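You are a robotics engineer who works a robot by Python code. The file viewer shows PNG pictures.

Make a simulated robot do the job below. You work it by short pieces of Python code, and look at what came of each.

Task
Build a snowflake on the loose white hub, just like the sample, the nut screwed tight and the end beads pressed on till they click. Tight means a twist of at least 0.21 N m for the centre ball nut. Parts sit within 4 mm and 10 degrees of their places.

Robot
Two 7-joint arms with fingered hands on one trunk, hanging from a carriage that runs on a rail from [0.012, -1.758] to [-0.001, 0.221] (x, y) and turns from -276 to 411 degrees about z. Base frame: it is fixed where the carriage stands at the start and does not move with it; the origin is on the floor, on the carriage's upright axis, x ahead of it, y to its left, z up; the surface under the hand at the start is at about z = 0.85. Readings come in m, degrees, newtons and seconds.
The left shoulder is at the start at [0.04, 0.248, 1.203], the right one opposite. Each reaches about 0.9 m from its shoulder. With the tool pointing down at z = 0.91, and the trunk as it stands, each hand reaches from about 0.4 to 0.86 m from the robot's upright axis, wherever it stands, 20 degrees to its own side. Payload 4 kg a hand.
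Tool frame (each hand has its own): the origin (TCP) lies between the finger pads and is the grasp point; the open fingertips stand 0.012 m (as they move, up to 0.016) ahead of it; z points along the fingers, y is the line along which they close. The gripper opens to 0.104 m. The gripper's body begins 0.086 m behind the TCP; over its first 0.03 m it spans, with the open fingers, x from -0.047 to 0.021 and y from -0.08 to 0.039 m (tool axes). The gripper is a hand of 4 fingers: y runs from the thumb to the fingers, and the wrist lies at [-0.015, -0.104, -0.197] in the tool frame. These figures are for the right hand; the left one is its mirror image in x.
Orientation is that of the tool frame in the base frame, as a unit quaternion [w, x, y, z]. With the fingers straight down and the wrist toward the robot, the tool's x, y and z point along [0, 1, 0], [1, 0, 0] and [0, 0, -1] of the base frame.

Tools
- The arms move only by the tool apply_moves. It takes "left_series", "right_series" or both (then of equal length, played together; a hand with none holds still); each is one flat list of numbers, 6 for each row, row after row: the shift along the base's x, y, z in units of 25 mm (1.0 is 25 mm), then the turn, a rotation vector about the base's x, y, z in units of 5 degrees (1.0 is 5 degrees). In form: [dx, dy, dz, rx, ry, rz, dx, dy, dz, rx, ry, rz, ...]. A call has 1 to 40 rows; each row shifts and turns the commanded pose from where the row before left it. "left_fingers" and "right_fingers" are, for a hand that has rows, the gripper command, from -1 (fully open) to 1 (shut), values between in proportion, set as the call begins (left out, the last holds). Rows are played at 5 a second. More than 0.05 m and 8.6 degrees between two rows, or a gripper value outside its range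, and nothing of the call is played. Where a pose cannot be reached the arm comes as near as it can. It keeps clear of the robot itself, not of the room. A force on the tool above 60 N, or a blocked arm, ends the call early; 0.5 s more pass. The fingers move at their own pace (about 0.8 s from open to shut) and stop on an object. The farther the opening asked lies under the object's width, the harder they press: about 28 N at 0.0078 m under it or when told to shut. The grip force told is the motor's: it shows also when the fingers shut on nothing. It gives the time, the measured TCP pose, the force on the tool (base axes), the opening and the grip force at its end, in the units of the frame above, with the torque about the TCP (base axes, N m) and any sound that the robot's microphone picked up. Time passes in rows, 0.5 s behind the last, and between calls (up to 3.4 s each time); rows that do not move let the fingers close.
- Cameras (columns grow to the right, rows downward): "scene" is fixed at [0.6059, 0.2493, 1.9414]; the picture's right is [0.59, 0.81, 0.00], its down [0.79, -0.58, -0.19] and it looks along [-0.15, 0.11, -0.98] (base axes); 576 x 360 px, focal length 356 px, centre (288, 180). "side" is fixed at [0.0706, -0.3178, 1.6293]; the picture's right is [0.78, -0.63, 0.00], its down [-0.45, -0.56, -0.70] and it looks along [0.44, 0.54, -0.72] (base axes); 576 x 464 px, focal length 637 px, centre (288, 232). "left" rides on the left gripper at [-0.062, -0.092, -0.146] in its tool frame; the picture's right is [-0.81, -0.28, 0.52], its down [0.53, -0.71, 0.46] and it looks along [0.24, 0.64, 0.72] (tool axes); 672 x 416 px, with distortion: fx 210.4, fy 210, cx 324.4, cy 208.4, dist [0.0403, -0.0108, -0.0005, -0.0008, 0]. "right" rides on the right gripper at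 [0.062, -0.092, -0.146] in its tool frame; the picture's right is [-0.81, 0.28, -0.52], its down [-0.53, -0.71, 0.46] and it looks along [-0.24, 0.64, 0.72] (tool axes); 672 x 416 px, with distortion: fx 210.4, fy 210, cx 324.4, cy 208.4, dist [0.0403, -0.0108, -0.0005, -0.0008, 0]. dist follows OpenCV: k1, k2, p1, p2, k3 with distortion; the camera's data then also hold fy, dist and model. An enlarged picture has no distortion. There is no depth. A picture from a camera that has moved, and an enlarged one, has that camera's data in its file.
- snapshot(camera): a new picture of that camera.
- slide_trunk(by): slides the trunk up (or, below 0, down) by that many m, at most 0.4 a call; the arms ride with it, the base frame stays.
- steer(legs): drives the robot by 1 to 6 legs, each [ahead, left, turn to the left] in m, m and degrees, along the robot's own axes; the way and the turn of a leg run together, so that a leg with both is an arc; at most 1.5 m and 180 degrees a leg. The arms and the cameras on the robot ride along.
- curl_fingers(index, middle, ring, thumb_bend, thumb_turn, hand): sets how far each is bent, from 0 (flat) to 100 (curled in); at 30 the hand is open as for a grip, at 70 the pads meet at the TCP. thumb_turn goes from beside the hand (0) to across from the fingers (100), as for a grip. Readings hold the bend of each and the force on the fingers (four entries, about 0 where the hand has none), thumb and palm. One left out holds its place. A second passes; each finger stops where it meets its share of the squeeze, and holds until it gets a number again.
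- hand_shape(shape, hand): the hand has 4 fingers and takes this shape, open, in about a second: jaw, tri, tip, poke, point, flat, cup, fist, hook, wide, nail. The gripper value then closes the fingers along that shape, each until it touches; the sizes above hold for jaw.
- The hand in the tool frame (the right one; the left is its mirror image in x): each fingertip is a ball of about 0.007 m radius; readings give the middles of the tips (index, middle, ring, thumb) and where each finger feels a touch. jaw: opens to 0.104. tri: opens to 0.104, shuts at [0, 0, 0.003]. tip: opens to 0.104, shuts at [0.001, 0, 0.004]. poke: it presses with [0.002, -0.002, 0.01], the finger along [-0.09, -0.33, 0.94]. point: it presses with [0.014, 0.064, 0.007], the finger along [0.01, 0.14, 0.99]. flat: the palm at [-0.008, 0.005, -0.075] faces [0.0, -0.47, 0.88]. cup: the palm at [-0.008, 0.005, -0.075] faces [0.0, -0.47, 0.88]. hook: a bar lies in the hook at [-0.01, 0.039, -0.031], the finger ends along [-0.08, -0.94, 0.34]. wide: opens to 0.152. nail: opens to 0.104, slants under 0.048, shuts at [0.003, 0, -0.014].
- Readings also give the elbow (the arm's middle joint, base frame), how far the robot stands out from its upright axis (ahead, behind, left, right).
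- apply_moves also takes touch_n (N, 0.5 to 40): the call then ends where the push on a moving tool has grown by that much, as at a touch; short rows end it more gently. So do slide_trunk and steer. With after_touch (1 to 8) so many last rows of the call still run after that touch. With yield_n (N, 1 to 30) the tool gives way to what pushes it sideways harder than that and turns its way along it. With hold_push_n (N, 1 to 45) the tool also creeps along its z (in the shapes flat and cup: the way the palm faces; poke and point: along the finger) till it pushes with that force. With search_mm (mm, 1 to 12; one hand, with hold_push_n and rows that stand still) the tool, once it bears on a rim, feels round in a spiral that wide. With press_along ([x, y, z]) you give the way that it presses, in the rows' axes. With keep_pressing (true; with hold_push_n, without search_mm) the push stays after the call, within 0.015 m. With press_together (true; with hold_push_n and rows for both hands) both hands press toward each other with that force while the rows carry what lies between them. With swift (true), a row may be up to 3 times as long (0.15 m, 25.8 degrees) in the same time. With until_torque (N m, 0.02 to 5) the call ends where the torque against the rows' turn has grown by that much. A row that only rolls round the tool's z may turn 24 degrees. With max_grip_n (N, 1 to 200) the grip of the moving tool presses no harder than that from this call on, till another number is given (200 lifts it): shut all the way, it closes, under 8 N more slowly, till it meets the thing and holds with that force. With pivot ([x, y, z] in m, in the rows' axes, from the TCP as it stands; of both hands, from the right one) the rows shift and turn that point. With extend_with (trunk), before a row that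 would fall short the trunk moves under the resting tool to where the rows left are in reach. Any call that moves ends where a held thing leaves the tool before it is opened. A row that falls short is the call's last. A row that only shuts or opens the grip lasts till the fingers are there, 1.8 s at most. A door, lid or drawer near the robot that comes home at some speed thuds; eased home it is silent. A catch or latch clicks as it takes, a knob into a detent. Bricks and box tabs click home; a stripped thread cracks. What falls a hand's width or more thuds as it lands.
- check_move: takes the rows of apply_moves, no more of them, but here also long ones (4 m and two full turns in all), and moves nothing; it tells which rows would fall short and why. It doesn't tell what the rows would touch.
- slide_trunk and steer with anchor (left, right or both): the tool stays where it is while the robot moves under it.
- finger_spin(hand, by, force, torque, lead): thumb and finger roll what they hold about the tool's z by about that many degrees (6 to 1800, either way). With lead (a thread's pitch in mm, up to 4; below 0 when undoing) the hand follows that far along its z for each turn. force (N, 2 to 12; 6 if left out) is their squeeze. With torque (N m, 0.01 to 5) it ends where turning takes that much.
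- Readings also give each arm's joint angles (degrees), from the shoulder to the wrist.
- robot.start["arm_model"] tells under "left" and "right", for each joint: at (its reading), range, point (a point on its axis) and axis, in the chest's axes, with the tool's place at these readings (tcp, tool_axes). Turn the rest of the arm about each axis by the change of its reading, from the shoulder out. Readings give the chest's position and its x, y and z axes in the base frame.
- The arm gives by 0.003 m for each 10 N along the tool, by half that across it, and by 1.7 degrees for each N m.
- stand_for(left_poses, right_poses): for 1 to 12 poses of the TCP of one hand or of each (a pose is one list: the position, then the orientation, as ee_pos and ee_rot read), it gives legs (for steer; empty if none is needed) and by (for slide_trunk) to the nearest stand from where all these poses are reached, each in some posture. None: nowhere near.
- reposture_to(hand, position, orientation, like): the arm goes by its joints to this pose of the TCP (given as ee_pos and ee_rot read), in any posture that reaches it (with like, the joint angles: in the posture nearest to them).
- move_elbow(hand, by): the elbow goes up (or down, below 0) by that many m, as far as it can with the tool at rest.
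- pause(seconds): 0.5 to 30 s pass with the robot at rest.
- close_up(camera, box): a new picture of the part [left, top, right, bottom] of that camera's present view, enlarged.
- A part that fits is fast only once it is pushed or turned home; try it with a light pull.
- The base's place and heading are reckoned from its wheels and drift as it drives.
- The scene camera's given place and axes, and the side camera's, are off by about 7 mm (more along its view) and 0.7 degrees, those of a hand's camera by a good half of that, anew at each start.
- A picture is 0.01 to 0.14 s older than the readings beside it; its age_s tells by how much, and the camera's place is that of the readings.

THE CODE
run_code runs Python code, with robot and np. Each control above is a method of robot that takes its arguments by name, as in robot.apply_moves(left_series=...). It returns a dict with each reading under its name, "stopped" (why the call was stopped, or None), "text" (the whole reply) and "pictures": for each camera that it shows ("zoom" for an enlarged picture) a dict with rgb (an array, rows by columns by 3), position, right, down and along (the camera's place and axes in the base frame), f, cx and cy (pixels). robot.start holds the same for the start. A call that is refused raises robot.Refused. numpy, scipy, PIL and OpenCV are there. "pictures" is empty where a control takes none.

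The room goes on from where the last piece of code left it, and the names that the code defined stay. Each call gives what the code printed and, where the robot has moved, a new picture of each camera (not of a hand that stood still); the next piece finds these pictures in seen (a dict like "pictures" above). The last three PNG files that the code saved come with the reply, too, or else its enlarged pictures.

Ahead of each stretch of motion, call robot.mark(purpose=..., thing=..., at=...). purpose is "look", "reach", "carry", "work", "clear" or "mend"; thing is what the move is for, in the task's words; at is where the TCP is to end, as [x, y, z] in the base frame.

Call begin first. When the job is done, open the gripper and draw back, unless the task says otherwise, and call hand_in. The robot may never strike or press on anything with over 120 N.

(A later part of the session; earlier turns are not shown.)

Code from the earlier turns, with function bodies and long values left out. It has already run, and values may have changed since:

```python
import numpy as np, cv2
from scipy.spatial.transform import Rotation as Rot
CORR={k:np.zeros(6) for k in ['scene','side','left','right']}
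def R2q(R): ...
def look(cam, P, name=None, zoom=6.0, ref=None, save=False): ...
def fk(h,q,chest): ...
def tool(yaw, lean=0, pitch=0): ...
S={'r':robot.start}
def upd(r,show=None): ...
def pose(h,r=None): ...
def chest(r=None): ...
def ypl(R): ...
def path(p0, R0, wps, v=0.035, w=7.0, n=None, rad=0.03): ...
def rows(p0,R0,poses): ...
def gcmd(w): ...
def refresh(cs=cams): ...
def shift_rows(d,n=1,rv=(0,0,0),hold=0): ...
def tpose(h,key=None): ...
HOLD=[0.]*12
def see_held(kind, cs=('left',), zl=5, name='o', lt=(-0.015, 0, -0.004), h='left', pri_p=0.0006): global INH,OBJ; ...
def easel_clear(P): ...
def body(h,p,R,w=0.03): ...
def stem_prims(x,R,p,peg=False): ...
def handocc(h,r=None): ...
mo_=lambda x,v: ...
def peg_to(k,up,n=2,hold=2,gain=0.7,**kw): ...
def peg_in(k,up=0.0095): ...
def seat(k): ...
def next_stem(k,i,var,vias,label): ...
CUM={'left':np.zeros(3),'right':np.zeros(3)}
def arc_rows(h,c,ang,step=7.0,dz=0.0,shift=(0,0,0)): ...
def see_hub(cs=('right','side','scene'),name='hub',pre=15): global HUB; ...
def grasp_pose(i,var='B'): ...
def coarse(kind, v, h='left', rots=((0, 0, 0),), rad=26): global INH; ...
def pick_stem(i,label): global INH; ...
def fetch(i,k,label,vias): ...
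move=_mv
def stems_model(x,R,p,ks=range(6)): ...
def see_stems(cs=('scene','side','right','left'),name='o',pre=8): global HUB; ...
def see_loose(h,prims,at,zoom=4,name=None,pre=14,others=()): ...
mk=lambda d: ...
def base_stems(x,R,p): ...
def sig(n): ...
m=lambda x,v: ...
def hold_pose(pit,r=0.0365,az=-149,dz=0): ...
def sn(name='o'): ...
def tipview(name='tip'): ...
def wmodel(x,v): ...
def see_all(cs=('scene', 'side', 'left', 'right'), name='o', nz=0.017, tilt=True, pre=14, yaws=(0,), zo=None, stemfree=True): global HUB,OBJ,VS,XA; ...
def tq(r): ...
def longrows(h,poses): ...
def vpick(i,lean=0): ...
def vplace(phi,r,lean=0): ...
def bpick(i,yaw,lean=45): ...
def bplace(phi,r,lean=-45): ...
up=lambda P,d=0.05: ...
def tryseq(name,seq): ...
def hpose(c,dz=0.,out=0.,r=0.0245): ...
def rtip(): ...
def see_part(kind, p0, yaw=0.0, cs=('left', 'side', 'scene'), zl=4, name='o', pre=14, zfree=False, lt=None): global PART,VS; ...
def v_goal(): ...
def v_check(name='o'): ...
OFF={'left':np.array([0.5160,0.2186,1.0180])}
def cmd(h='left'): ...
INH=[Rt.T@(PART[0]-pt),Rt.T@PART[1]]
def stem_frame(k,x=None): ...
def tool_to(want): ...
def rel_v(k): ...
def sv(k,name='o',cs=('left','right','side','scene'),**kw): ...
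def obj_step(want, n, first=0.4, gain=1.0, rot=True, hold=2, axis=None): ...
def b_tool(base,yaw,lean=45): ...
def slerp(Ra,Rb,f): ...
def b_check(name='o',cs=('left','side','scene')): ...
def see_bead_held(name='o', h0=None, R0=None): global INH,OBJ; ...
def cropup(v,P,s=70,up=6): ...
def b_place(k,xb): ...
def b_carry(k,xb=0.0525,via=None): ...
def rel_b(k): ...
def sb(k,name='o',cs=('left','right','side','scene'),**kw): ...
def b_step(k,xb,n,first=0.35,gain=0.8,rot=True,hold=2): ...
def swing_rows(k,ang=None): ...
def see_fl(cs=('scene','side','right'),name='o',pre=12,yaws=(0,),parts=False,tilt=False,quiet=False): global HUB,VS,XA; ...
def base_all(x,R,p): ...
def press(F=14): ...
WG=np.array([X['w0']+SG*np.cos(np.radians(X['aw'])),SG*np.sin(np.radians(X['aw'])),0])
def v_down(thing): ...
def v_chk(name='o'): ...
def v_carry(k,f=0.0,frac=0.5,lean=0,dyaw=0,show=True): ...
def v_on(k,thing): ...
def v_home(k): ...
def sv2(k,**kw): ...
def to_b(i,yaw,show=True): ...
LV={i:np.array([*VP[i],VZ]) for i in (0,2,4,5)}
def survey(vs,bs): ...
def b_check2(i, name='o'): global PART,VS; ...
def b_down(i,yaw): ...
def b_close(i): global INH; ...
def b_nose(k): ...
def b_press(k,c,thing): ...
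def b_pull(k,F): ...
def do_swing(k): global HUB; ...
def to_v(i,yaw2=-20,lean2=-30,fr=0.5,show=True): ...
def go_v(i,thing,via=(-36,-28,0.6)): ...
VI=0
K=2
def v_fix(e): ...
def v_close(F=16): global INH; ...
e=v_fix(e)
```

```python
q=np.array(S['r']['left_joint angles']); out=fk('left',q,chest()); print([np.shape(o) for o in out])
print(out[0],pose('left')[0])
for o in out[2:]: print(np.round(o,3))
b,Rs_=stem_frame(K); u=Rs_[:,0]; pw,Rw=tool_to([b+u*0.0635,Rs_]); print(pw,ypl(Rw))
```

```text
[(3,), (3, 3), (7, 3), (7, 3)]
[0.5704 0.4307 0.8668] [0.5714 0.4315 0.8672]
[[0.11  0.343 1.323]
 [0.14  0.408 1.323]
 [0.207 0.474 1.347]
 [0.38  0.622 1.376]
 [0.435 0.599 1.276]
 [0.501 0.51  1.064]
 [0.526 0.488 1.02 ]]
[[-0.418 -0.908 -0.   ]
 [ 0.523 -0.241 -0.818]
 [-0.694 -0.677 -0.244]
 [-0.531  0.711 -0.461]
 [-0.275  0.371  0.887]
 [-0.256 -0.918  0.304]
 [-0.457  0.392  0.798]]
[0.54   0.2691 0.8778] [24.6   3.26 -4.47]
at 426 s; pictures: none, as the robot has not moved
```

```python
def v_carry2(k,a6,y2,l2,sh=0.04,show=True):
    b,Rs_=stem_frame(k); u=Rs_[:,0]
    pw,Rw=tool_to([b+u*0.0635,Rs_]); p0=cmd(); R0=pose('left')[1]
    ax=fk('left',np.array(S['r']['left_joint angles']),chest())[3][5]
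    w1=p0+[0,0,0.04]; w3=pw+u*0.036+[0,0,0.024]
    R1=Rot.from_rotvec(ax*np.radians(a6)).as_matrix()@R0
    wa=w1+[-sh,-0.025,0.015]; wb=(wa+w3)/2+[0,0,0.008]
    R2=tool(y2,l2)
    sl=rows(p0,R0,path(p0,R0,[(w1,R0),(wa,R1),(wb,R2),(w3,slerp(R2,Rw,0.85)),(pw+u*0.018,Rw),(pw,Rw)],v=0.032,w=8.0,rad=0.012))
    res=robot.check_move(left_series=sl+shift_rows(-u*0.042,2)); ok=res['text'].startswith('every row')
    if show: print(a6,y2,l2,sh,ypl(R1),len(sl)//6,res['text'].split('\n')[0][:110])
    return sl,pw,ok
for a6 in (-18,-26,-34):
    for y2,l2 in ((-35,0),(-45,5),(-25,10)):
        v_carry2(K,a6,y2,l2)
```

```text
-18 -35 0 0.04 [-45.33  -7.7   15.24] 16 left hand would fall short: row 14, 15, 16, 17, 18 (row 14: joint 1, 2 at its end (1 is at the shoulder); shor
-18 -45 5 0.04 [-45.33  -7.7   15.24] 17 left hand would fall short: row 15, 16, 17, 18, 19 (row 15: joint 1, 2 at its end (1 is at the shoulder); shor
-18 -25 10 0.04 [-45.33  -7.7   15.24] 16 left hand would fall short: row 14, 15, 16, 17, 18 (row 14: joint 1, 2 at its end (1 is at the shoulder); shor
-26 -35 0 0.04 [-46.65 -11.56  21.91] 18 left hand would fall short: row 16, 17, 18, 19, 20 (row 16: joint 1, 2 at its end (1 is at the shoulder); shor
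-26 -45 5 0.04 [-46.65 -11.56  21.91] 19 left hand would fall short: row 17, 18, 19, 20, 21 (row 17: joint 1, 2 at its end (1 is at the shoulder); shor
-26 -25 10 0.04 [-46.65 -11.56  21.91] 18 left hand would fall short: row 16, 17, 18, 19, 20 (row 16: joint 1, 2 at its end (1 is at the shoulder); shor
-34 -35 0 0.04 [-47.52 -15.54  28.59] 20 left hand would fall short: row 18, 19, 20, 21, 22 (row 18: joint 1, 2 at its end (1 is at the shoulder); shor
-34 -45 5 0.04 [-47.52 -15.54  28.59] 21 left hand would fall short: row 19, 20, 21, 22, 23 (row 19: joint 1, 2 at its end (1 is at the shoulder); shor
-34 -25 10 0.04 [-47.52 -15.54  28.59] 20 left hand would fall short: row 18, 19, 20, 21, 22 (row 18: joint 1, 2 at its end (1 is at the shoulder); shor
at 426 s; pictures: scene, side
```

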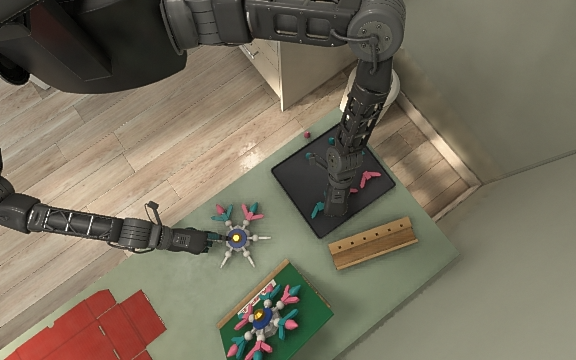

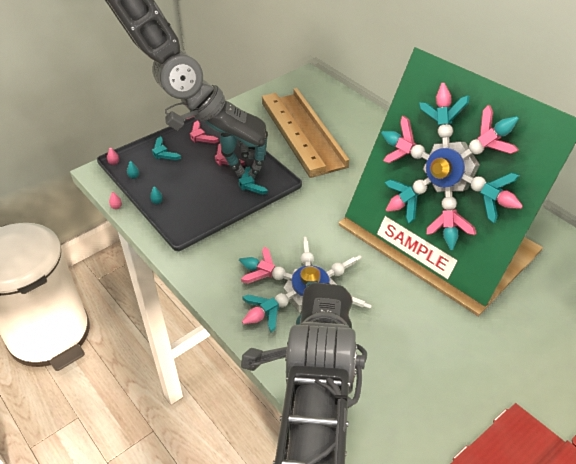

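```python
CH=chest()
def jac(q):
    p,R,pts,axs=fk('left',q,CH); return np.vstack([np.cross(axs,p-pts).T,axs.T]),p,R,pts
def solve(q,P,Rt,it=30):
    q=q.copy()
    for _ in range(it):
        J,p,R,pts=jac(q); e=np.r_[P-p,Rot.from_matrix(Rt@R.T).as_rotvec()]
        dq=J.T@np.linalg.solve(J@J.T+1e-7*np.eye(6),e); m=np.abs(dq).max(); q+=np.degrees(dq*min(1,0.1/max(m,1e-9)))
        if np.linalg.norm(e)<1e-6: break
    return q
def selfmotion(q,n=60,sgn=-1,every=4):
    J,P,Rt,pts=jac(q); prev=None; out=[]
    for i in range(n):
        J,p,R,pts=jac(q); nv=np.linalg.svd(J)[2][-1]
        if prev is None:
            z2=fk('left',q+nv*0.5,CH)[2][3][2]; nv=nv*np.sign((z2-pts[3][2])*sgn)
        elif nv@prev<0: nv=-nv
        prev=nv; q=solve(q+nv*5,P,Rt); out.append(q.copy())
        if i%every==0: print(np.round(q),np.round(fk('left',q,CH)[2][3],3))
    return out
q=np.array(S['r']['left_joint angles']); _=selfmotion(q,60)
```

```text
[-55. 114.  -3. 106. 134.  11. -34.] [0.376 0.626 1.373]
[-54. 110.  -1. 106. 146.   9. -49.] [0.366 0.639 1.363]
[-54. 108.   0. 106. 159.   8. -64.] [0.358 0.647 1.356]
[-54. 106.   2. 106. 172.   7. -79.] [0.352 0.654 1.35 ]
[-55. 104.   4. 106. 185.   7. -94.] [0.346 0.66  1.344]
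[ -55.  102.    6.  106.  198.    7. -109.] [0.339 0.665 1.337]
[ -57.   99.    9.  106.  211.    8. -124.] [0.332 0.671 1.329]
[ -62.   96.   15.  106.  222.   10. -137.] [0.322 0.678 1.318]
[ -72.   94.   27.  106.  229.   12. -146.] [0.314 0.683 1.309]
[ -85.   93.   41.  106.  232.   13. -150.] [0.309 0.685 1.303]
[ -99.   92.   56.  106.  233.   13. -152.] [0.307 0.687 1.3  ]
[-113.   92.   70.  106.  234.   14. -154.] [0.305 0.688 1.298]
[-127.   92.   84.  106.  235.   14. -155.] [0.303 0.688 1.296]
[-141.   92.   99.  106.  235.   14. -156.] [0.302 0.689 1.294]
[-155.   92.  113.  106.  236.   15. -157.] [0.3   0.69  1.292]
at 426 s; pictures: none, as the robot has not moved
```

```python
p0,R0=pose('left'); q0=solve(q,p0+[0,0,0.06],R0); print(np.round(q0))
P1=pw+u*0.03+[0,0,0.06]
for like in ([30,55,-70,115,0,-70,100],[5,58,-45,115,-25,-65,110],[55,56,-95,115,15,-80,115]):
    q1=solve(np.array(like,float),P1,Rw,80); print('target',np.round(q1),np.round(fk('left',q1,CH)[2][3],3))
    for t in np.linspace(0,1,9):
        p,R,pts,_=fk('left',q0+(q1-q0)*t,CH); B,rad=body('left',p,R,0.01)
        print('  ',np.round(p,3),ypl(R),'easel %.3f'%(easel_clear(B)-rad).min(),'low %.3f'%(B[:,2]-rad).min())
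```

```text
[-35. 119. -18. 113. 133.   8. -29.]
target [ 35.  57. -61. 119.  17. -99. 102.] [0.363 0.588 1.168]
   [0.571 0.432 0.927] [-40.82   0.26   0.01] easel 0.175 low 0.915
   [0.524 0.433 0.917] [-36.96  -9.98   7.17] easel 0.194 low 0.904
   [0.481 0.432 0.902] [-31.23 -15.64  16.61] easel 0.210 low 0.888
   [0.451 0.427 0.885] [-24.47 -15.75  25.98] easel 0.217 low 0.869
   [0.438 0.417 0.869] [-17.83 -10.72  32.17] easel 0.211 low 0.852
   [0.445 0.399 0.859] [-10.98  -2.49  32.7 ] easel 0.191 low 0.842
   [0.472 0.373 0.862] [-2.02  5.66 26.16] easel 0.162 low 0.846
   [0.514 0.337 0.886] [10.52  9.12 12.65] easel 0.130 low 0.873
   [0.558 0.293 0.938] [24.6   3.26 -4.47] easel 0.103 low 0.925
target [  18.   48.  -40.  119.    6. -102.   89.] [0.32  0.576 1.11 ]
   [0.571 0.432 0.927] [-40.82   0.26   0.01] easel 0.175 low 0.915
   [0.521 0.424 0.913] [-39.93  -9.74   6.47] easel 0.186 low 0.900
   [0.48  0.419 0.896] [-37.05 -14.96  14.66] easel 0.198 low 0.882
   [0.453 0.414 0.878] [-32.48 -14.81  22.61] easel 0.203 low 0.863
   [0.446 0.405 0.862] [-26.69  -9.83  27.76] easel 0.195 low 0.846
   [0.458 0.389 0.854] [-19.16  -1.89  27.94] easel 0.174 low 0.838
   [0.486 0.363 0.86 ] [-8.28  5.8  21.86] easel 0.146 low 0.845
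   [0.523 0.33  0.887] [6.96 8.86 9.86] easel 0.118 low 0.874
   [0.558 0.293 0.938] [24.6   3.26 -4.47] easel 0.103 low 0.925
target [ 60.  60. -90. 119.  27. -94. 113.] [0.399 0.582 1.23 ]
   [0.571 0.432 0.927] [-40.82   0.26   0.01] easel 0.175 low 0.915
   [0.527 0.444 0.92 ] [-33.52 -10.41   7.35] easel 0.204 low 0.908
   [0.482 0.443 0.905] [-24.72 -17.03  17.61] easel 0.222 low 0.891
   [0.447 0.432 0.887] [-15.71 -18.01  28.34] easel 0.227 low 0.872
   [0.427 0.413 0.871] [ -8.3  -13.37  35.83] easel 0.219 low 0.853
   [0.429 0.39  0.86 ] [-2.46 -5.   37.06] easel 0.198 low 0.842
   [0.455 0.363 0.861] [ 4.16  3.82 30.4 ] easel 0.168 low 0.845
   [0.501 0.331 0.884] [13.8   8.31 15.59] easel 0.135 low 0.870
   [0.558 0.293 0.938] [24.6   3.26 -4.47] easel 0.103 low 0.925
at 426 s; pictures: none, as the robot has not moved
```

```python
def v_carry3(k,a6,wa,wb,y2,l2,show=True):
    b,Rs_=stem_frame(k); u=Rs_[:,0]
    pw,Rw=tool_to([b+u*0.0635,Rs_]); p0=cmd(); R0=pose('left')[1]
    ax=fk('left',np.array(S['r']['left_joint angles']),chest())[3][5]
    w1=p0+[0,0,0.04]; w3=pw+u*0.036+[0,0,0.026]
    R1=Rot.from_rotvec(ax*np.radians(a6)).as_matrix()@R0; R2=tool(y2,l2)
    sl=rows(p0,R0,path(p0,R0,[(w1,R0),(np.array(wa),R1),(np.array(wb),R2),(w3,slerp(R2,Rw,0.85)),(pw+u*0.018,Rw),(pw,Rw)],v=0.034,w=8.0,rad=0.015))
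    res=robot.check_move(left_series=sl+shift_rows(-u*0.042,2)); ok=res['text'].startswith('every row')
    if show: print(a6,wa,wb,y2,l2,len(sl)//6,res['text'].split('\n')[0][:100])
    return sl,pw,ok
for a6 in (-14,-22):
    for wa in ((0.49,0.43,0.925),(0.46,0.43,0.93),(0.47,0.47,0.93)):
        for wb,y2 in (((0.51,0.35,0.92),-25),((0.48,0.36,0.92),-30)):
            v_carry3(K,a6,wa,wb,y2,0)
```

```text
-14 (0.49, 0.43, 0.925) (0.51, 0.35, 0.92) -25 0 15 left hand would fall short: row 8, 9, 10, 11, 12, 13, 14, 16, 17 (row 8: joint 2, 5 at its end (1 is
-14 (0.49, 0.43, 0.925) (0.48, 0.36, 0.92) -30 0 15 left hand would fall short: row 8, 9, 10, 11, 12, 13, 14, 16, 17 (row 8: joint 2, 5 at its end (1 is
-14 (0.46, 0.43, 0.93) (0.51, 0.35, 0.92) -25 0 16 left hand would fall short: row 9, 10, 11, 12, 13, 14, 15, 17, 18 (row 9: joint 2, 5 at its end (1 i
-14 (0.46, 0.43, 0.93) (0.48, 0.36, 0.92) -30 0 16 left hand would fall short: row 9, 10, 11, 12, 13, 14, 15, 17, 18 (row 9: joint 2, 5 at its end (1 i
-14 (0.47, 0.47, 0.93) (0.51, 0.35, 0.92) -25 0 17 left hand would fall short: row 10, 11, 12, 13, 14, 15, 16, 18, 19 (row 10: joint 2, 5 at its end (1
-14 (0.47, 0.47, 0.93) (0.48, 0.36, 0.92) -30 0 17 left hand would fall short: row 10, 11, 12, 13, 14, 15, 16, 18, 19 (row 10: joint 2, 5 at its end (1
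-22 (0.49, 0.43, 0.925) (0.51, 0.35, 0.92) -25 0 16 left hand would fall short: row 9, 10, 11, 12, 13, 14, 15, 17, 18 (row 9: joint 2, 5 at its end (1 i
-22 (0.49, 0.43, 0.925) (0.48, 0.36, 0.92) -30 0 17 every row is in reach
-22 (0.46, 0.43, 0.93) (0.51, 0.35, 0.92) -25 0 17 left hand would fall short: row 10, 11, 12, 13, 14, 15, 16, 18, 19 (row 10: joint 2, 5 at its end (1
-22 (0.46, 0.43, 0.93) (0.48, 0.36, 0.92) -30 0 17 every row is in reach
-22 (0.47, 0.47, 0.93) (0.51, 0.35, 0.92) -25 0 17 left hand would fall short: row 10, 11, 12, 13, 14, 15, 16, 18, 19 (row 10: joint 2, 5 at its end (1
-22 (0.47, 0.47, 0.93) (0.48, 0.36, 0.92) -30 0 17 left hand would fall short: row 10, 11, 12, 13, 14, 15, 16, 18, 19 (row 10: joint 2, 5 at its end (1
at 426 s; pictures: scene, side
```

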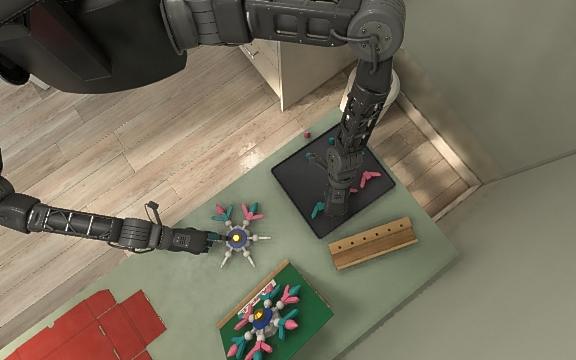

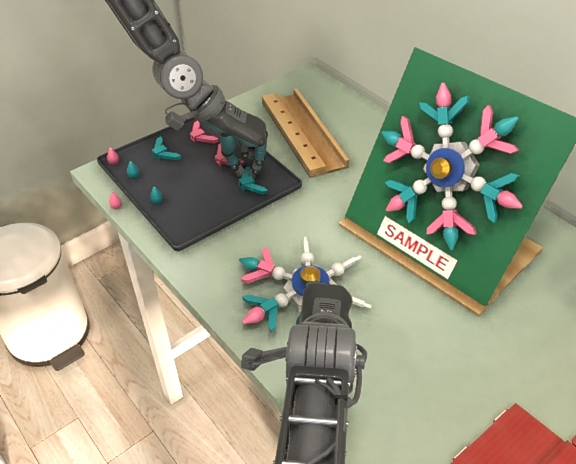

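```python
def v_carry3(k,a6,wa,wb,y2,p2,show=True):
    b,Rs_=stem_frame(k); u=Rs_[:,0]
    pw,Rw=tool_to([b+u*0.0635,Rs_]); p0=cmd(); R0=pose('left')[1]
    ax=fk('left',np.array(S['r']['left_joint angles']),chest())[3][5]
    w1=p0+[0,0,0.04]; w3=pw+u*0.036+[0,0,0.026]
    R1=Rot.from_rotvec(ax*np.radians(a6)).as_matrix()@R0; R2=tool(y2,0,p2)
    sl=rows(p0,R0,path(p0,R0,[(w1,R0),(np.array(wa),R1),(np.array(wb),R2),(w3,slerp(R2,Rw,0.85)),(pw+u*0.018,Rw),(pw,Rw)],v=0.034,w=8.0,rad=0.015))
    res=robot.check_move(left_series=sl+shift_rows(-u*0.042,2)); ok=res['text'].startswith('every row')
    if show: print(a6,wa,wb,y2,p2,len(sl)//6,res['text'].split('\n')[0][:100])
    return sl,pw,ok
for a6 in (-22,-27,-32):
    for wa in ((0.49,0.42,0.925),(0.47,0.42,0.93)):
        for wb,y2,p2 in (((0.49,0.35,0.92),-32,10),((0.475,0.35,0.925),-35,8)):
            v_carry3(K,a6,wa,wb,y2,p2)
```

```text
-22 (0.49, 0.42, 0.925) (0.49, 0.35, 0.92) -32 10 16 left hand would fall short: row 14, 15, 16, 17, 18 (row 14: joint 1, 2 at its end (1 is at the shoul
-22 (0.49, 0.42, 0.925) (0.475, 0.35, 0.925) -35 8 16 every row is in reach
-22 (0.47, 0.42, 0.93) (0.49, 0.35, 0.92) -32 10 16 left hand would fall short: row 14, 15, 16, 17, 18 (row 14: joint 1, 2 at its end (1 is at the shoul
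-22 (0.47, 0.42, 0.93) (0.475, 0.35, 0.925) -35 8 17 every row is in reach
-27 (0.49, 0.42, 0.925) (0.49, 0.35, 0.92) -32 10 17 left hand would fall short: row 15, 16, 17, 18, 19 (row 15: joint 1, 2 at its end (1 is at the shoul
-27 (0.49, 0.42, 0.925) (0.475, 0.35, 0.925) -35 8 17 left hand would fall short: row 15, 16, 17, 18, 19 (row 15: joint 1, 2 at its end (1 is at the shoul
-27 (0.47, 0.42, 0.93) (0.49, 0.35, 0.92) -32 10 17 left hand would fall short: row 15, 16, 17, 18, 19 (row 15: joint 1, 2 at its end (1 is at the shoul
-27 (0.47, 0.42, 0.93) (0.475, 0.35, 0.925) -35 8 17 left hand would fall short: row 15, 16, 17, 18, 19 (row 15: joint 1, 2 at its end (1 is at the shoul
-32 (0.49, 0.42, 0.925) (0.49, 0.35, 0.92) -32 10 18 left hand would fall short: row 16, 17, 18, 19, 20 (row 16: joint 1, 2 at its end (1 is at the shoul
-32 (0.49, 0.42, 0.925) (0.475, 0.35, 0.925) -35 8 19 left hand would fall short: row 17, 18, 19, 20, 21 (row 17: joint 1, 2 at its end (1 is at the shoul
-32 (0.47, 0.42, 0.93) (0.49, 0.35, 0.92) -32 10 18 left hand would fall short: row 16, 17, 18, 19, 20 (row 16: joint 1, 2 at its end (1 is at the shoul
-32 (0.47, 0.42, 0.93) (0.475, 0.35, 0.925) -35 8 19 left hand would fall short: row 17, 18, 19, 20, 21 (row 17: joint 1, 2 at its end (1 is at the shoul
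at 426 s; pictures: scene, side
```

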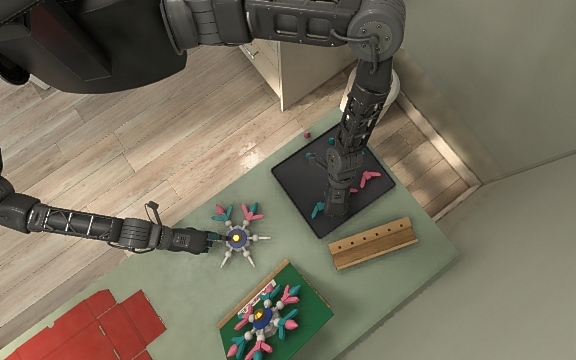

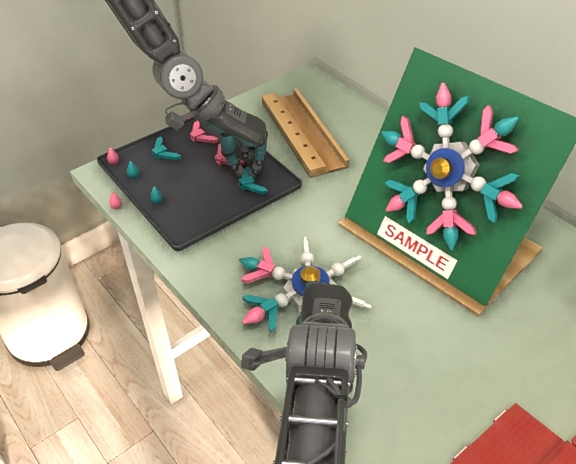

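```python
p0=cmd(); R0=pose('left')[1]; ax=fk('left',np.array(S['r']['left_joint angles']),chest())[3][5]
R1=Rot.from_rotvec(ax*np.radians(-23)).as_matrix()@R0
sl=rows(p0,R0,path(p0,R0,[(p0+[0,0,0.04],R0),(np.array([0.48,0.42,0.93]),R1),(np.array([0.472,0.355,0.925]),tool(-35,0,5))],v=0.034,w=8.0,rad=0.015))
print(robot.check_move(left_series=sl)['text'].split('\n')[0])
robot.mark(purpose='carry',thing='teal V branch',at=list(pw))
r=move(left_series=sl); print(r['left_joint angles'])
def v_rest(k):
    b,Rs_=stem_frame(k); u=Rs_[:,0]
    pw,Rw=tool_to([b+u*0.0635,Rs_]); p0=cmd(); R0=pose('left')[1]; w3=pw+u*0.036+[0,0,0.026]
    sl=rows(p0,R0,path(p0,R0,[(w3,slerp(R0,Rw,0.85)),(pw+u*0.018,Rw),(pw,Rw)],v=0.032,w=8.0,rad=0.012))
    t=robot.check_move(left_series=sl+shift_rows(-u*0.042,2))['text'].split('\n')[0]; print(t[:150]); return sl,pw,t.startswith('every row')
sl,pw,ok=v_rest(K)
```

```text
every row is in reach
left 428.8 stop: None [0.4737 0.3563 0.9236] [-35.16  -0.33   5.08] F [-0.1, 0.1, -0.2] w 0.0056 ff [14.6, 0.0, 0.0, 0.1, 14.5, 0.0] elbow [0.415, 0.4854, 1.4779]
[-48.5, 145.9, -13.5, 131.7, 156.1, 32.2, -24.4]
left hand would fall short: row 2, 3, 4, 5, 6, 7, 8, 9, 11, 12 (row 2: joint 2, 5 at its end (1 is at the shoulder); short by 0.007 m and 3.0 degrees;
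at 429 s; pictures: scene, left, side
```

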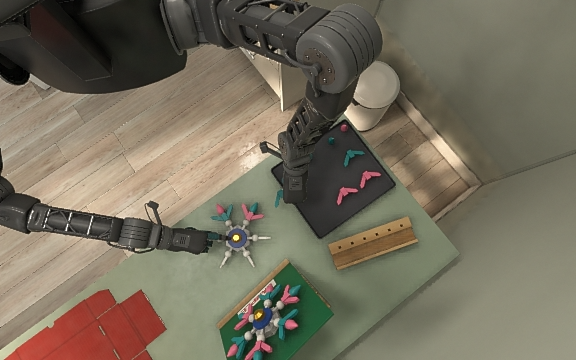

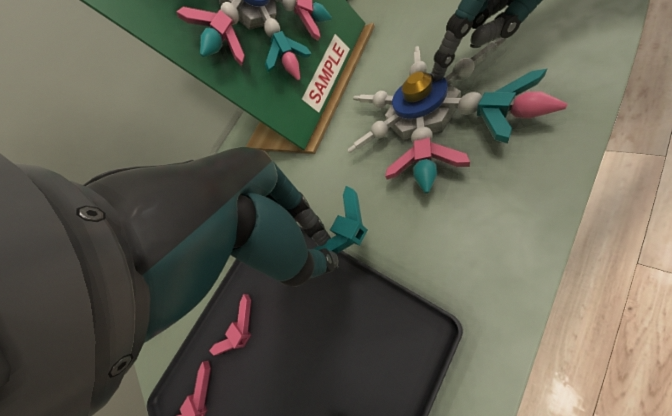

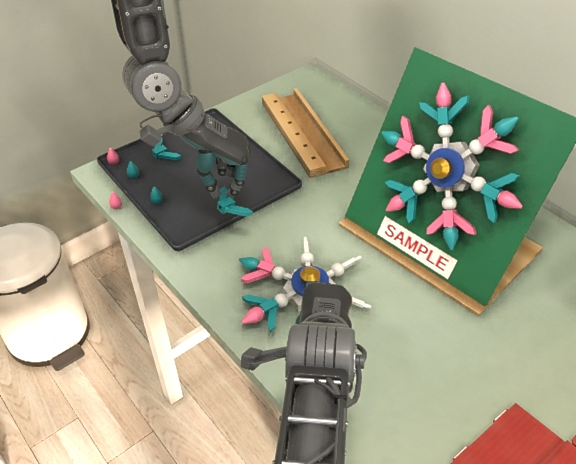

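```python
CH=chest(); q=np.array(S['r']['left_joint angles']); p0,R0=pose('left')
def trace(q0,q1,n=9):
    lo=9; ec=9
    for t in np.linspace(0,1,n):
        p,R,pts,_=fk('left',q0+(q1-q0)*t,CH); B,rad=body('left',p,R,0.01)
        Vp=p+(INH[0]+np.array([[0.023,0.038,0],[0.023,-0.038,0],[-0.012,0,0]])@INH[1].T)@R.T
        B=np.vstack([B,Vp]); rad=np.r_[rad,[0.006]*3]
        print('  ',np.round(p,3),ypl(R),'easel %.3f'%(easel_clear(B)-rad).min(),'low %.3f'%(B[:,2]-rad).min(),'elbow',np.round(pts[3],2))
for dz,P1 in ((0.0,pw+u*0.036+[0,0,0.09]),(0.05,pw+u*0.036+[0,0,0.09])):
    q0=solve(q,p0+[0,0,dz],R0); q1=solve(np.array([15,58,-50,115,-15,-70,105.]),P1,Rw,80); print(dz,np.round(q0),np.round(q1)); trace(q0,q1)
print(robot.check_move(left_series=shift_rows([0,0,0.05],2))['text'].split('\n')[0])
```

```text
0.0 [-49. 146. -13. 131. 156.  32. -24.] [  24.   53.  -44.  121.   13. -104.   91.]
   [0.474 0.356 0.924] [-35.16  -0.33   5.08] easel 0.170 low 0.910 elbow [0.42 0.49 1.48]
   [0.449 0.351 0.94 ] [-33.4  -13.76   9.66] easel 0.194 low 0.924 elbow [0.39 0.56 1.47]
   [0.422 0.357 0.946] [-31.22 -21.27  16.87] easel 0.217 low 0.929 elbow [0.36 0.62 1.45]
   [0.402 0.37  0.939] [-28.06 -22.25  24.67] easel 0.232 low 0.922 elbow [0.33 0.66 1.41]
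   [0.4   0.38  0.921] [-24.03 -17.2   30.13] easel 0.230 low 0.905 elbow [0.31 0.69 1.35]
   [0.421 0.381 0.903] [-18.37  -8.02  30.72] easel 0.208 low 0.880 elbow [0.3  0.69 1.29]
   [0.462 0.367 0.897] [-9.01  1.9  24.78] easel 0.156 low 0.869 elbow [0.3  0.68 1.23]
   [0.514 0.338 0.916] [ 5.88  7.49 11.93] easel 0.099 low 0.892 elbow [0.32 0.64 1.18]
   [0.561 0.298 0.968] [24.6   3.26 -4.47] easel 0.064 low 0.955 elbow [0.34 0.59 1.14]
0.05 [-37. 148. -18. 137. 156.  27. -23.] [  24.   53.  -44.  121.   13. -104.   91.]
   [0.474 0.356 0.974] [-35.16  -0.33   5.08] easel 0.190 low 0.960 elbow [0.38 0.49 1.52]
   [0.444 0.347 0.981] [-34.33 -13.68   9.88] easel 0.207 low 0.965 elbow [0.36 0.56 1.51]
   [0.417 0.352 0.979] [-32.8  -20.79  16.92] easel 0.228 low 0.962 elbow [0.34 0.62 1.47]
   [0.401 0.364 0.966] [-29.98 -21.31  24.24] easel 0.239 low 0.948 elbow [0.32 0.66 1.42]
   [0.404 0.374 0.943] [-25.86 -16.01  29.15] easel 0.233 low 0.927 elbow [0.3  0.69 1.36]
   [0.428 0.375 0.921] [-19.66  -6.94  29.34] easel 0.205 low 0.898 elbow [0.3  0.69 1.3 ]
   [0.469 0.362 0.912] [-9.56  2.49 23.32] easel 0.152 low 0.884 elbow [0.3  0.67 1.24]
   [0.518 0.335 0.925] [ 5.8   7.49 10.93] easel 0.098 low 0.901 elbow [0.32 0.64 1.18]
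   [0.561 0.298 0.968] [24.6   3.26 -4.47] easel 0.064 low 0.955 elbow [0.34 0.59 1.14]
every row is in reach
at 429 s; pictures: scene, side
```

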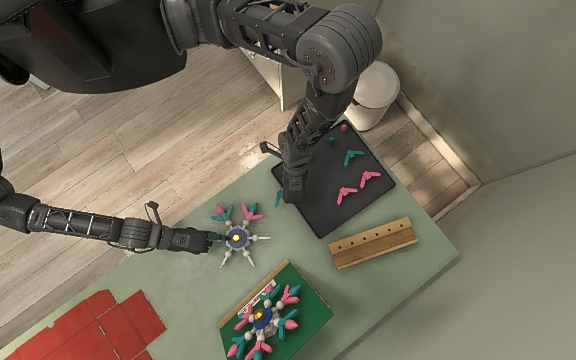

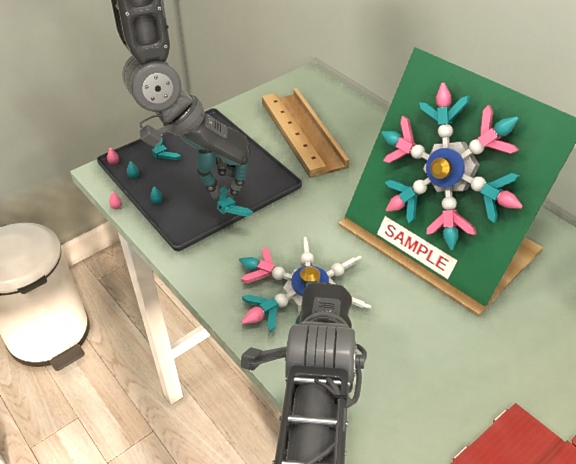

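```python
q0=solve(q,p0,R0)
for P1,R1,like in (([0.53,0.32,0.98],tool(-5),[15,62,-50,115,10,-65,70.]),([0.53,0.32,0.96],tool(-20),[15,65,-55,115,20,-50,60.]),([0.54,0.31,0.99],tool(10),[15,60,-50,115,0,-75,90.])):
    q1=solve(np.array(like),np.array(P1),R1,80); print(P1,ypl(R1),np.round(q1)); trace(q0,q1,8)
```

```text
[0.53, 0.32, 0.98] [-5.  0.  0.] [ 16.  77. -40. 133.  28. -72.  79.]
   [0.474 0.356 0.924] [-35.16  -0.33   5.08] easel 0.170 low 0.910 elbow [0.42 0.49 1.48]
   [0.447 0.345 0.945] [-34.75 -13.2    8.44] easel 0.196 low 0.930 elbow [0.39 0.55 1.48]
   [0.418 0.345 0.958] [-34.21 -20.64  13.93] easel 0.218 low 0.941 elbow [0.36 0.6  1.47]
   [0.399 0.353 0.959] [-32.87 -22.07  19.64] easel 0.234 low 0.942 elbow [0.33 0.65 1.44]
   [0.4   0.36  0.951] [-30.41 -17.99  23.  ] easel 0.235 low 0.935 elbow [0.31 0.68 1.39]
   [0.424 0.359 0.943] [-25.9  -10.31  21.65] easel 0.213 low 0.927 elbow [0.3  0.69 1.34]
   [0.471 0.346 0.948] [-17.67  -2.59  13.99] easel 0.164 low 0.931 elbow [0.3  0.69 1.29]
   [0.53 0.32 0.98] [-5. -0. -0.] easel 0.104 low 0.968 elbow [0.31 0.67 1.24]
[0.53, 0.32, 0.96] [-20.   0.   0.] [ 18.  82. -46. 130.  30. -55.  68.]
   [0.474 0.356 0.924] [-35.16  -0.33   5.08] easel 0.170 low 0.910 elbow [0.42 0.49 1.48]
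   [0.46  0.351 0.947] [-35.39 -10.93   6.22] easel 0.190 low 0.932 elbow [0.39 0.55 1.48]
   [0.44  0.354 0.96 ] [-35.89 -17.57   9.23] easel 0.209 low 0.944 elbow [0.36 0.6  1.47]
   [0.425 0.361 0.961] [-35.85 -19.81  12.89] easel 0.222 low 0.944 elbow [0.33 0.64 1.45]
   [0.423 0.366 0.953] [-34.87 -17.74  15.51] easel 0.223 low 0.936 elbow [0.31 0.67 1.41]
   [0.44  0.364 0.942] [-32.48 -12.25  15.25] easel 0.205 low 0.927 elbow [0.3  0.69 1.36]
   [0.478 0.349 0.941] [-27.81  -5.28  10.45] easel 0.166 low 0.927 elbow [0.3  0.69 1.31]
   [0.53 0.32 0.96] [-20.  -0.   0.] easel 0.113 low 0.948 elbow [0.31 0.68 1.27]
[0.54, 0.31, 0.99] [10.  0.  0.] [ 20.  67. -40. 130.  25. -89.  87.]
   [0.474 0.356 0.924] [-35.16  -0.33   5.08] easel 0.170 low 0.910 elbow [0.42 0.49 1.48]
   [0.443 0.345 0.945] [-33.53 -14.71   9.92] easel 0.198 low 0.929 elbow [0.39 0.56 1.48]
   [0.411 0.346 0.957] [-31.57 -22.45  17.35] easel 0.223 low 0.939 elbow [0.35 0.61 1.46]
   [0.392 0.355 0.955] [-28.72 -22.86  24.7 ] easel 0.239 low 0.938 elbow [0.32 0.66 1.42]
   [0.396 0.362 0.944] [-24.83 -16.9   28.48] easel 0.234 low 0.928 elbow [0.31 0.69 1.37]
   [0.427 0.358 0.936] [-18.35  -7.45  26.03] easel 0.203 low 0.915 elbow [0.3  0.69 1.31]
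   [0.48  0.34  0.947] [-6.79  0.41 16.02] easel 0.146 low 0.925 elbow [0.31 0.68 1.25]
   [0.54 0.31 0.99] [10.  0.  0.] easel 0.087 low 0.978 elbow [0.33 0.64 1.2 ]
at 429 s; pictures: none, as the robot has not moved
```

```python
P1=np.array([0.53,0.32,0.96]); R1=tool(-20)
robot.mark(purpose='carry',thing='teal V branch',at=list(pw))
r=robot.reposture_to(hand='left',position=[float(a) for a in P1],orientation=[float(a) for a in R2q(R1)],like=[18.,80.,-48.,130.,30.,-56.,68.]); upd(r)
print(r['stopped'],r['t'],r['left_ee_pos'],ypl(pose('left')[1]),r['left_joint angles'],r['left_elbow'],r['left_finger forces'],r.get('right_still pressing with'),r['right_force'])
OFF['left']=P1-CUM['left']
see_held('v',zl=3.5,lt=(0.003,0,0),pri_p=0.0015,name='held')
sl,pw,ok=v_rest(K)
```

```text
Traceback (most recent call last):
  File "code177", line 4, in <module>
    r=robot.reposture_to(hand='left',position=[float(a) for a in P1],orientation=[float(a) for a in R2q(R1)],like=[18.,80.,-48.,130.,30.,-56.,68.]); upd(r)
Refused: it found no way there; nothing moved
at 429 s; pictures: scene, side
```

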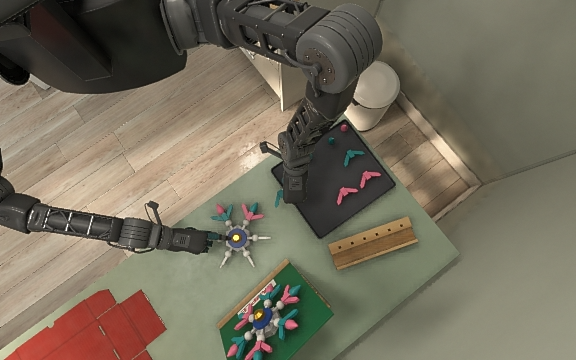

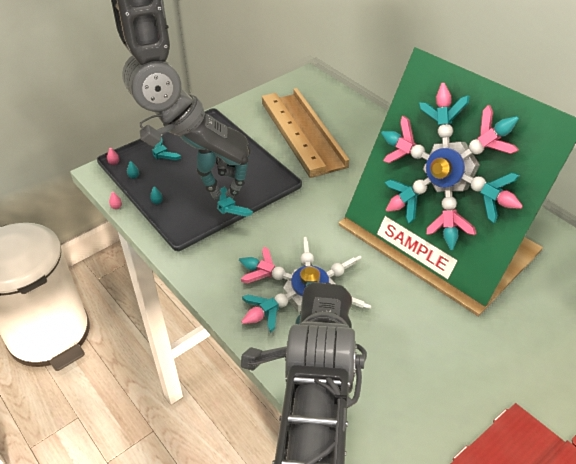

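```python
print(R2q(pose('left')[1]),S['r']['left_ee_rot'],R2q(R1))
p0=cmd(); R0=pose('left')[1]
print(robot.check_move(left_series=rows(p0,R0,[(P1,R1)]))['text'].split('\n')[0])
print(S['r']['text'])
```

```text
[-0.03799350366626212, 0.8868483618940658, 0.4599213601705415, -0.02299606800852707] [-0.038, 0.887, 0.46, -0.023] [0.0, 0.8191520442889918, 0.5735764363510462, 0.0]
left hand would fall short: row 1 (row 1: joint 2, 5 at its end (1 is at the shoulder); short by 0.047 m and 10.0 degrees; another posture of the arm reaches the last pose; with extend_with the robot looks for a place from which the rows are in reach)
t: 428.8
left_ee_pos: [0.4737, 0.3563, 0.9236]
left_ee_rot: [-0.038, 0.887, 0.46, -0.023]
left_force: [-0.1, 0.1, -0.2]
left_moment: [0.01, -0.04, -0.02]
left_width: 0.0056
left_gripper_force: 16.5
left_shape: tip
left_bend: [68.0, 100.0, 100.0, 66.0, 100.0]
left_finger forces: [14.6, 0.0, 0.0, 0.1, 14.5, 0.0]
left_fingertips: [[-0.0016, 0.0079, 0.004], [0.008, -0.0029, -0.0585], [0.0253, -0.0038, -0.0663], [-0.0001, -0.0109, 0.0033]]
left_touch: [[-0.0016, 0.0052, 0.0037], -, -, [-0.0007, -0.0061, 0.0026]]
left_joint angles: [-48.5, 145.9, -13.5, 131.7, 156.1, 32.2, -24.4]
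left_elbow: [0.415, 0.4854, 1.4779]
right_ee_pos: [0.4362, 0.0785, 0.8712]
right_ee_rot: [0.051, 0.394, 0.91, 0.121]
right_force: [-0.1, -0.1, 14.4]
right_still pressing with: 14
right_moment: [0.74, -0.46, 0.01]
right_width: 0.0
right_gripper_force: 0.0
right_shape: point
right_bend: [29.0, 100.0, 100.0, 98.0, 87.0]
right_finger forces: [14.3, 0.0, 0.0, 0.0, 0.0, 0.1]
right_fingertips: [[0.0143, 0.0617, -0.0001], [-0.0107, -0.0072, -0.0576], [-0.0251, -0.0091, -0.0623], [0.0178, 0.0301, -0.0267]]
right_touch: [[0.0138, 0.0604, 0.0043], -, -, -]
right_joint angles: [47.7, 29.9, -85.2, 96.4, 49.8, -26.1, 2.4]
right_elbow: [0.0767, -0.2604, 1.1253]
left joints allow a turn about the tool's z of: [40.0, 0.0]
trunk travel left (down, up): [-0.445, 0.318]
robot x, y, heading: [-0.0019, 0.1981, -24.3]
stands out: [0.493, 0.094, 0.511, 0.451]
chest position: [-0.0005, 0.1991, 1.323]
chest axes: [[0.9084, -0.4182, 0.0008], [0.4182, 0.9084, 0.0002], [-0.0008, 0.0001, 1.0]]
at 429 s; pictures: scene, side
```

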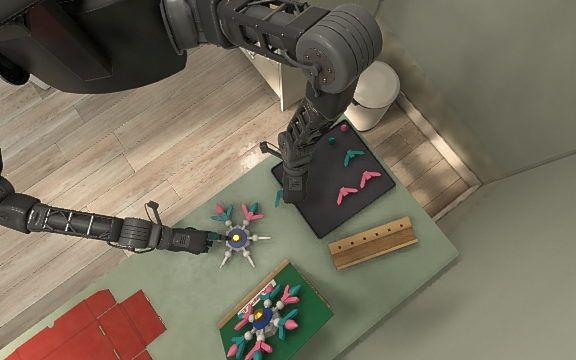

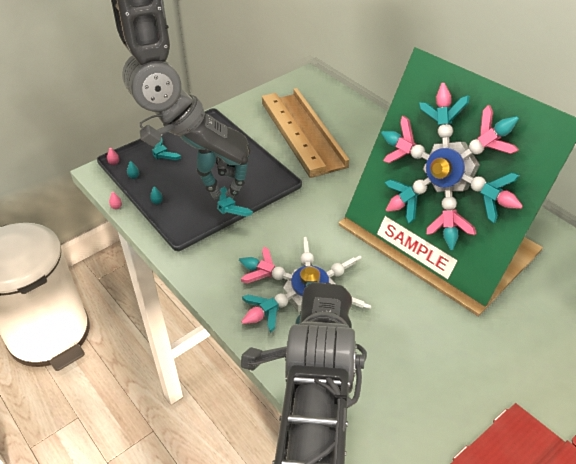

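```python
p0=cmd(); R0=pose('left')[1]
sl=rows(p0,R0,path(p0,R0,[(np.array([0.505,0.375,0.95]),tool(-52,-6,5))],v=0.03,w=7.0))
print(robot.check_move(left_series=sl)['text'].split('\n')[0])
robot.mark(purpose='mend',thing='teal V branch',at=[0.505,0.375,0.95])
r=move(left_series=sl); print(r['left_joint angles'])
CH=chest(); q=np.array(S['r']['left_joint angles']); p0,R0=pose('left'); q0=solve(q,p0,R0)
q1=solve(np.array([18,80,-48,130,30,-56,68.]),P1,R1,80); trace(q0,q1,8)
```

```text
every row is in reach
left 430.2 stop: None [0.5074 0.3765 0.9508] [-52.08  -6.2    4.56] F [-0.3, -0.7, -1.2] w 0.0059 ff [14.6, 0.0, 0.0, 0.1, 14.7, 0.1] elbow [0.3509, 0.6268, 1.4418]
[-29.8, 119.8, -17.4, 121.1, 129.6, -2.4, -29.5]
   [0.507 0.377 0.951] [-52.08  -6.2    4.56] easel 0.170 low 0.938 elbow [0.35 0.63 1.44]
   [0.484 0.381 0.951] [-50.3  -10.47   7.41] easel 0.186 low 0.937 elbow [0.33 0.65 1.43]
   [0.466 0.384 0.947] [-47.61 -12.41  10.91] easel 0.198 low 0.932 elbow [0.32 0.67 1.4 ]
   [0.458 0.384 0.941] [-44.03 -11.87  13.96] easel 0.202 low 0.926 elbow [0.31 0.68 1.38]
   [0.46  0.379 0.935] [-39.62  -9.17  15.32] easel 0.195 low 0.921 elbow [0.3  0.69 1.35]
   [0.474 0.367 0.933] [-34.27  -5.23  13.85] easel 0.178 low 0.918 elbow [0.3  0.69 1.32]
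   [0.498 0.348 0.94 ] [-27.71  -1.52   8.79] easel 0.147 low 0.925 elbow [0.3  0.69 1.29]
   [0.53 0.32 0.96] [-20.   0.   0.] easel 0.113 low 0.948 elbow [0.31 0.68 1.27]
at 430 s; pictures: scene, left, side
```

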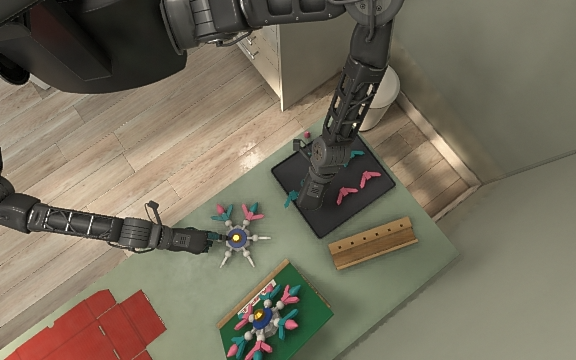

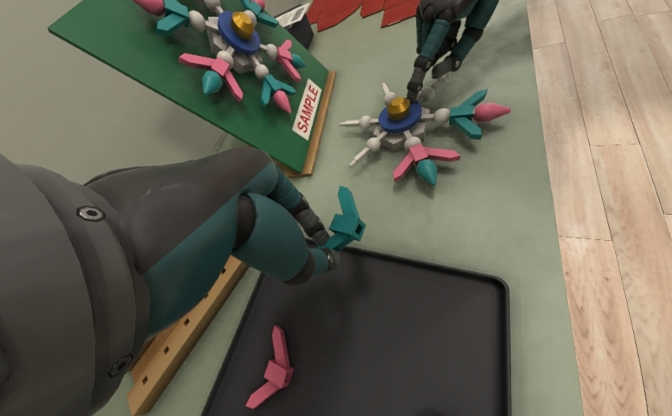

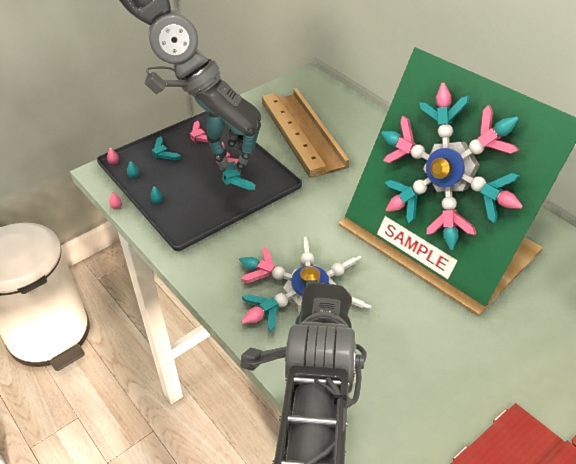

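```python
robot.mark(purpose='carry',thing='teal V branch',at=list(pw))
try:
    r=robot.reposture_to(hand='left',position=[float(a) for a in P1],orientation=[float(a) for a in R2q(R1)],like=[18.,78.,-48.,130.,28.,-58.,68.]); upd(r)
    print(r['stopped'],r['t'],r['left_ee_pos'],ypl(pose('left')[1]),r['left_joint angles'],r['left_elbow'],r['left_finger forces'],r.get('right_still pressing with'),r['right_force'])
    OFF['left']=P1-CUM['left']
    see_held('v',zl=3.5,lt=(0.003,0,0),pri_p=0.0015,name='held')
    sl,pw,ok=v_rest(K)
except robot.Refused as ex: print('refused',ex)
```

```text
refused it found no way there; nothing moved
at 430 s; pictures: scene, side
```

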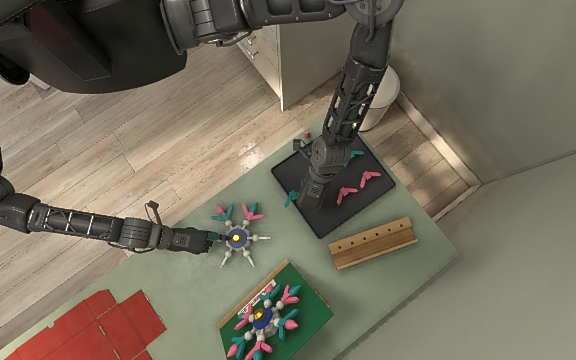

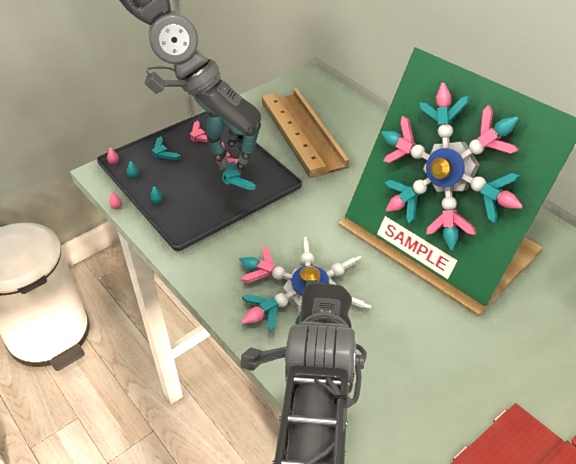

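```python
_=selfmotion(q0,56,every=4)
for name,P,R_ in (('a',[0.49,0.36,0.95],tool(-60,-3,5)),('b',[0.50,0.37,0.95],tool(-58,-10,8))):
    q2=solve(q0,np.array(P),R_); print(name,np.round(q2))
```

```text
[-30. 119. -17. 121. 126.  -3. -26.] [0.351 0.627 1.44 ]
[-29. 118. -17. 121. 111.  -4. -13.] [0.347 0.633 1.434]
[-25. 113. -18. 121.  97.  -9.  -2.] [0.334 0.652 1.416]
[-14. 104. -24. 121.  89. -18.   0.] [0.312 0.679 1.38 ]
[  0.  99. -35. 121.  87. -23.  -0.] [0.297 0.691 1.356]
[ 15.  97. -48. 121.  85. -26.  -1.] [0.29  0.696 1.343]
[ 30.  96. -62. 121.  84. -28.  -1.] [0.285 0.699 1.334]
[ 44.  95. -76. 121.  84. -29.  -1.] [0.282 0.701 1.328]
[ 58.  95. -89. 121.  83. -30.  -2.] [0.279 0.703 1.322]
[  73.   95. -103.  121.   83.  -31.   -2.] [0.276 0.704 1.316]
[  87.   95. -117.  121.   82.  -32.   -2.] [0.272 0.705 1.31 ]
[ 102.   96. -130.  121.   81.  -34.   -3.] [0.268 0.707 1.301]
[ 117.   99. -144.  121.   80.  -37.   -3.] [0.261 0.708 1.288]
[ 131.  103. -155.  121.   78.  -42.   -5.] [0.248 0.709 1.262]
a [-34. 125. -15. 124. 127.   1. -31.]
b [-32. 114. -11. 117. 128. -16. -33.]
at 430 s; pictures: none, as the robot has not moved
```

```python
robot.mark(purpose='mend',thing='teal V branch',at=[0.505,0.375,0.95])
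r=robot.move_elbow(hand='left',by=-0.10); upd(r)
print(r['stopped'],r['t'],r['left_ee_pos'],ypl(pose('left')[1]),r['left_joint angles'],r['left_elbow'],r['left_finger forces'],r.get('right_still pressing with'))
print(cmd())
see_held('v',zl=3.5,lt=(0.003,0,0),pri_p=0.0015,name='held')
sl,pw,ok=v_rest(K)
```

```text
None 432.4 [0.507, 0.376, 0.9508] [-51.85  -6.22   4.82] [8.4, 97.3, -42.4, 121.0, 85.2, -24.8, 0.1] [0.29, 0.6906, 1.352] [15.1, 0.0, 0.1, 0.0, 15.1, 0.0] 14
[0.505 0.375 0.95 ]
 views: le:35/0.99
  ox=488.16(0.37), oy=358.36(0.29), oz=952.66(0.84), ao1=1.34(0.74), ao2=0.73(0.59), ao3=2.22(0.41)
  held: in tool [-0.0258  0.0023  0.0007] ypr [-20.54  13.43  -2.73]
every row is in reach
at 433 s; pictures: scene, right, side, held.png
```

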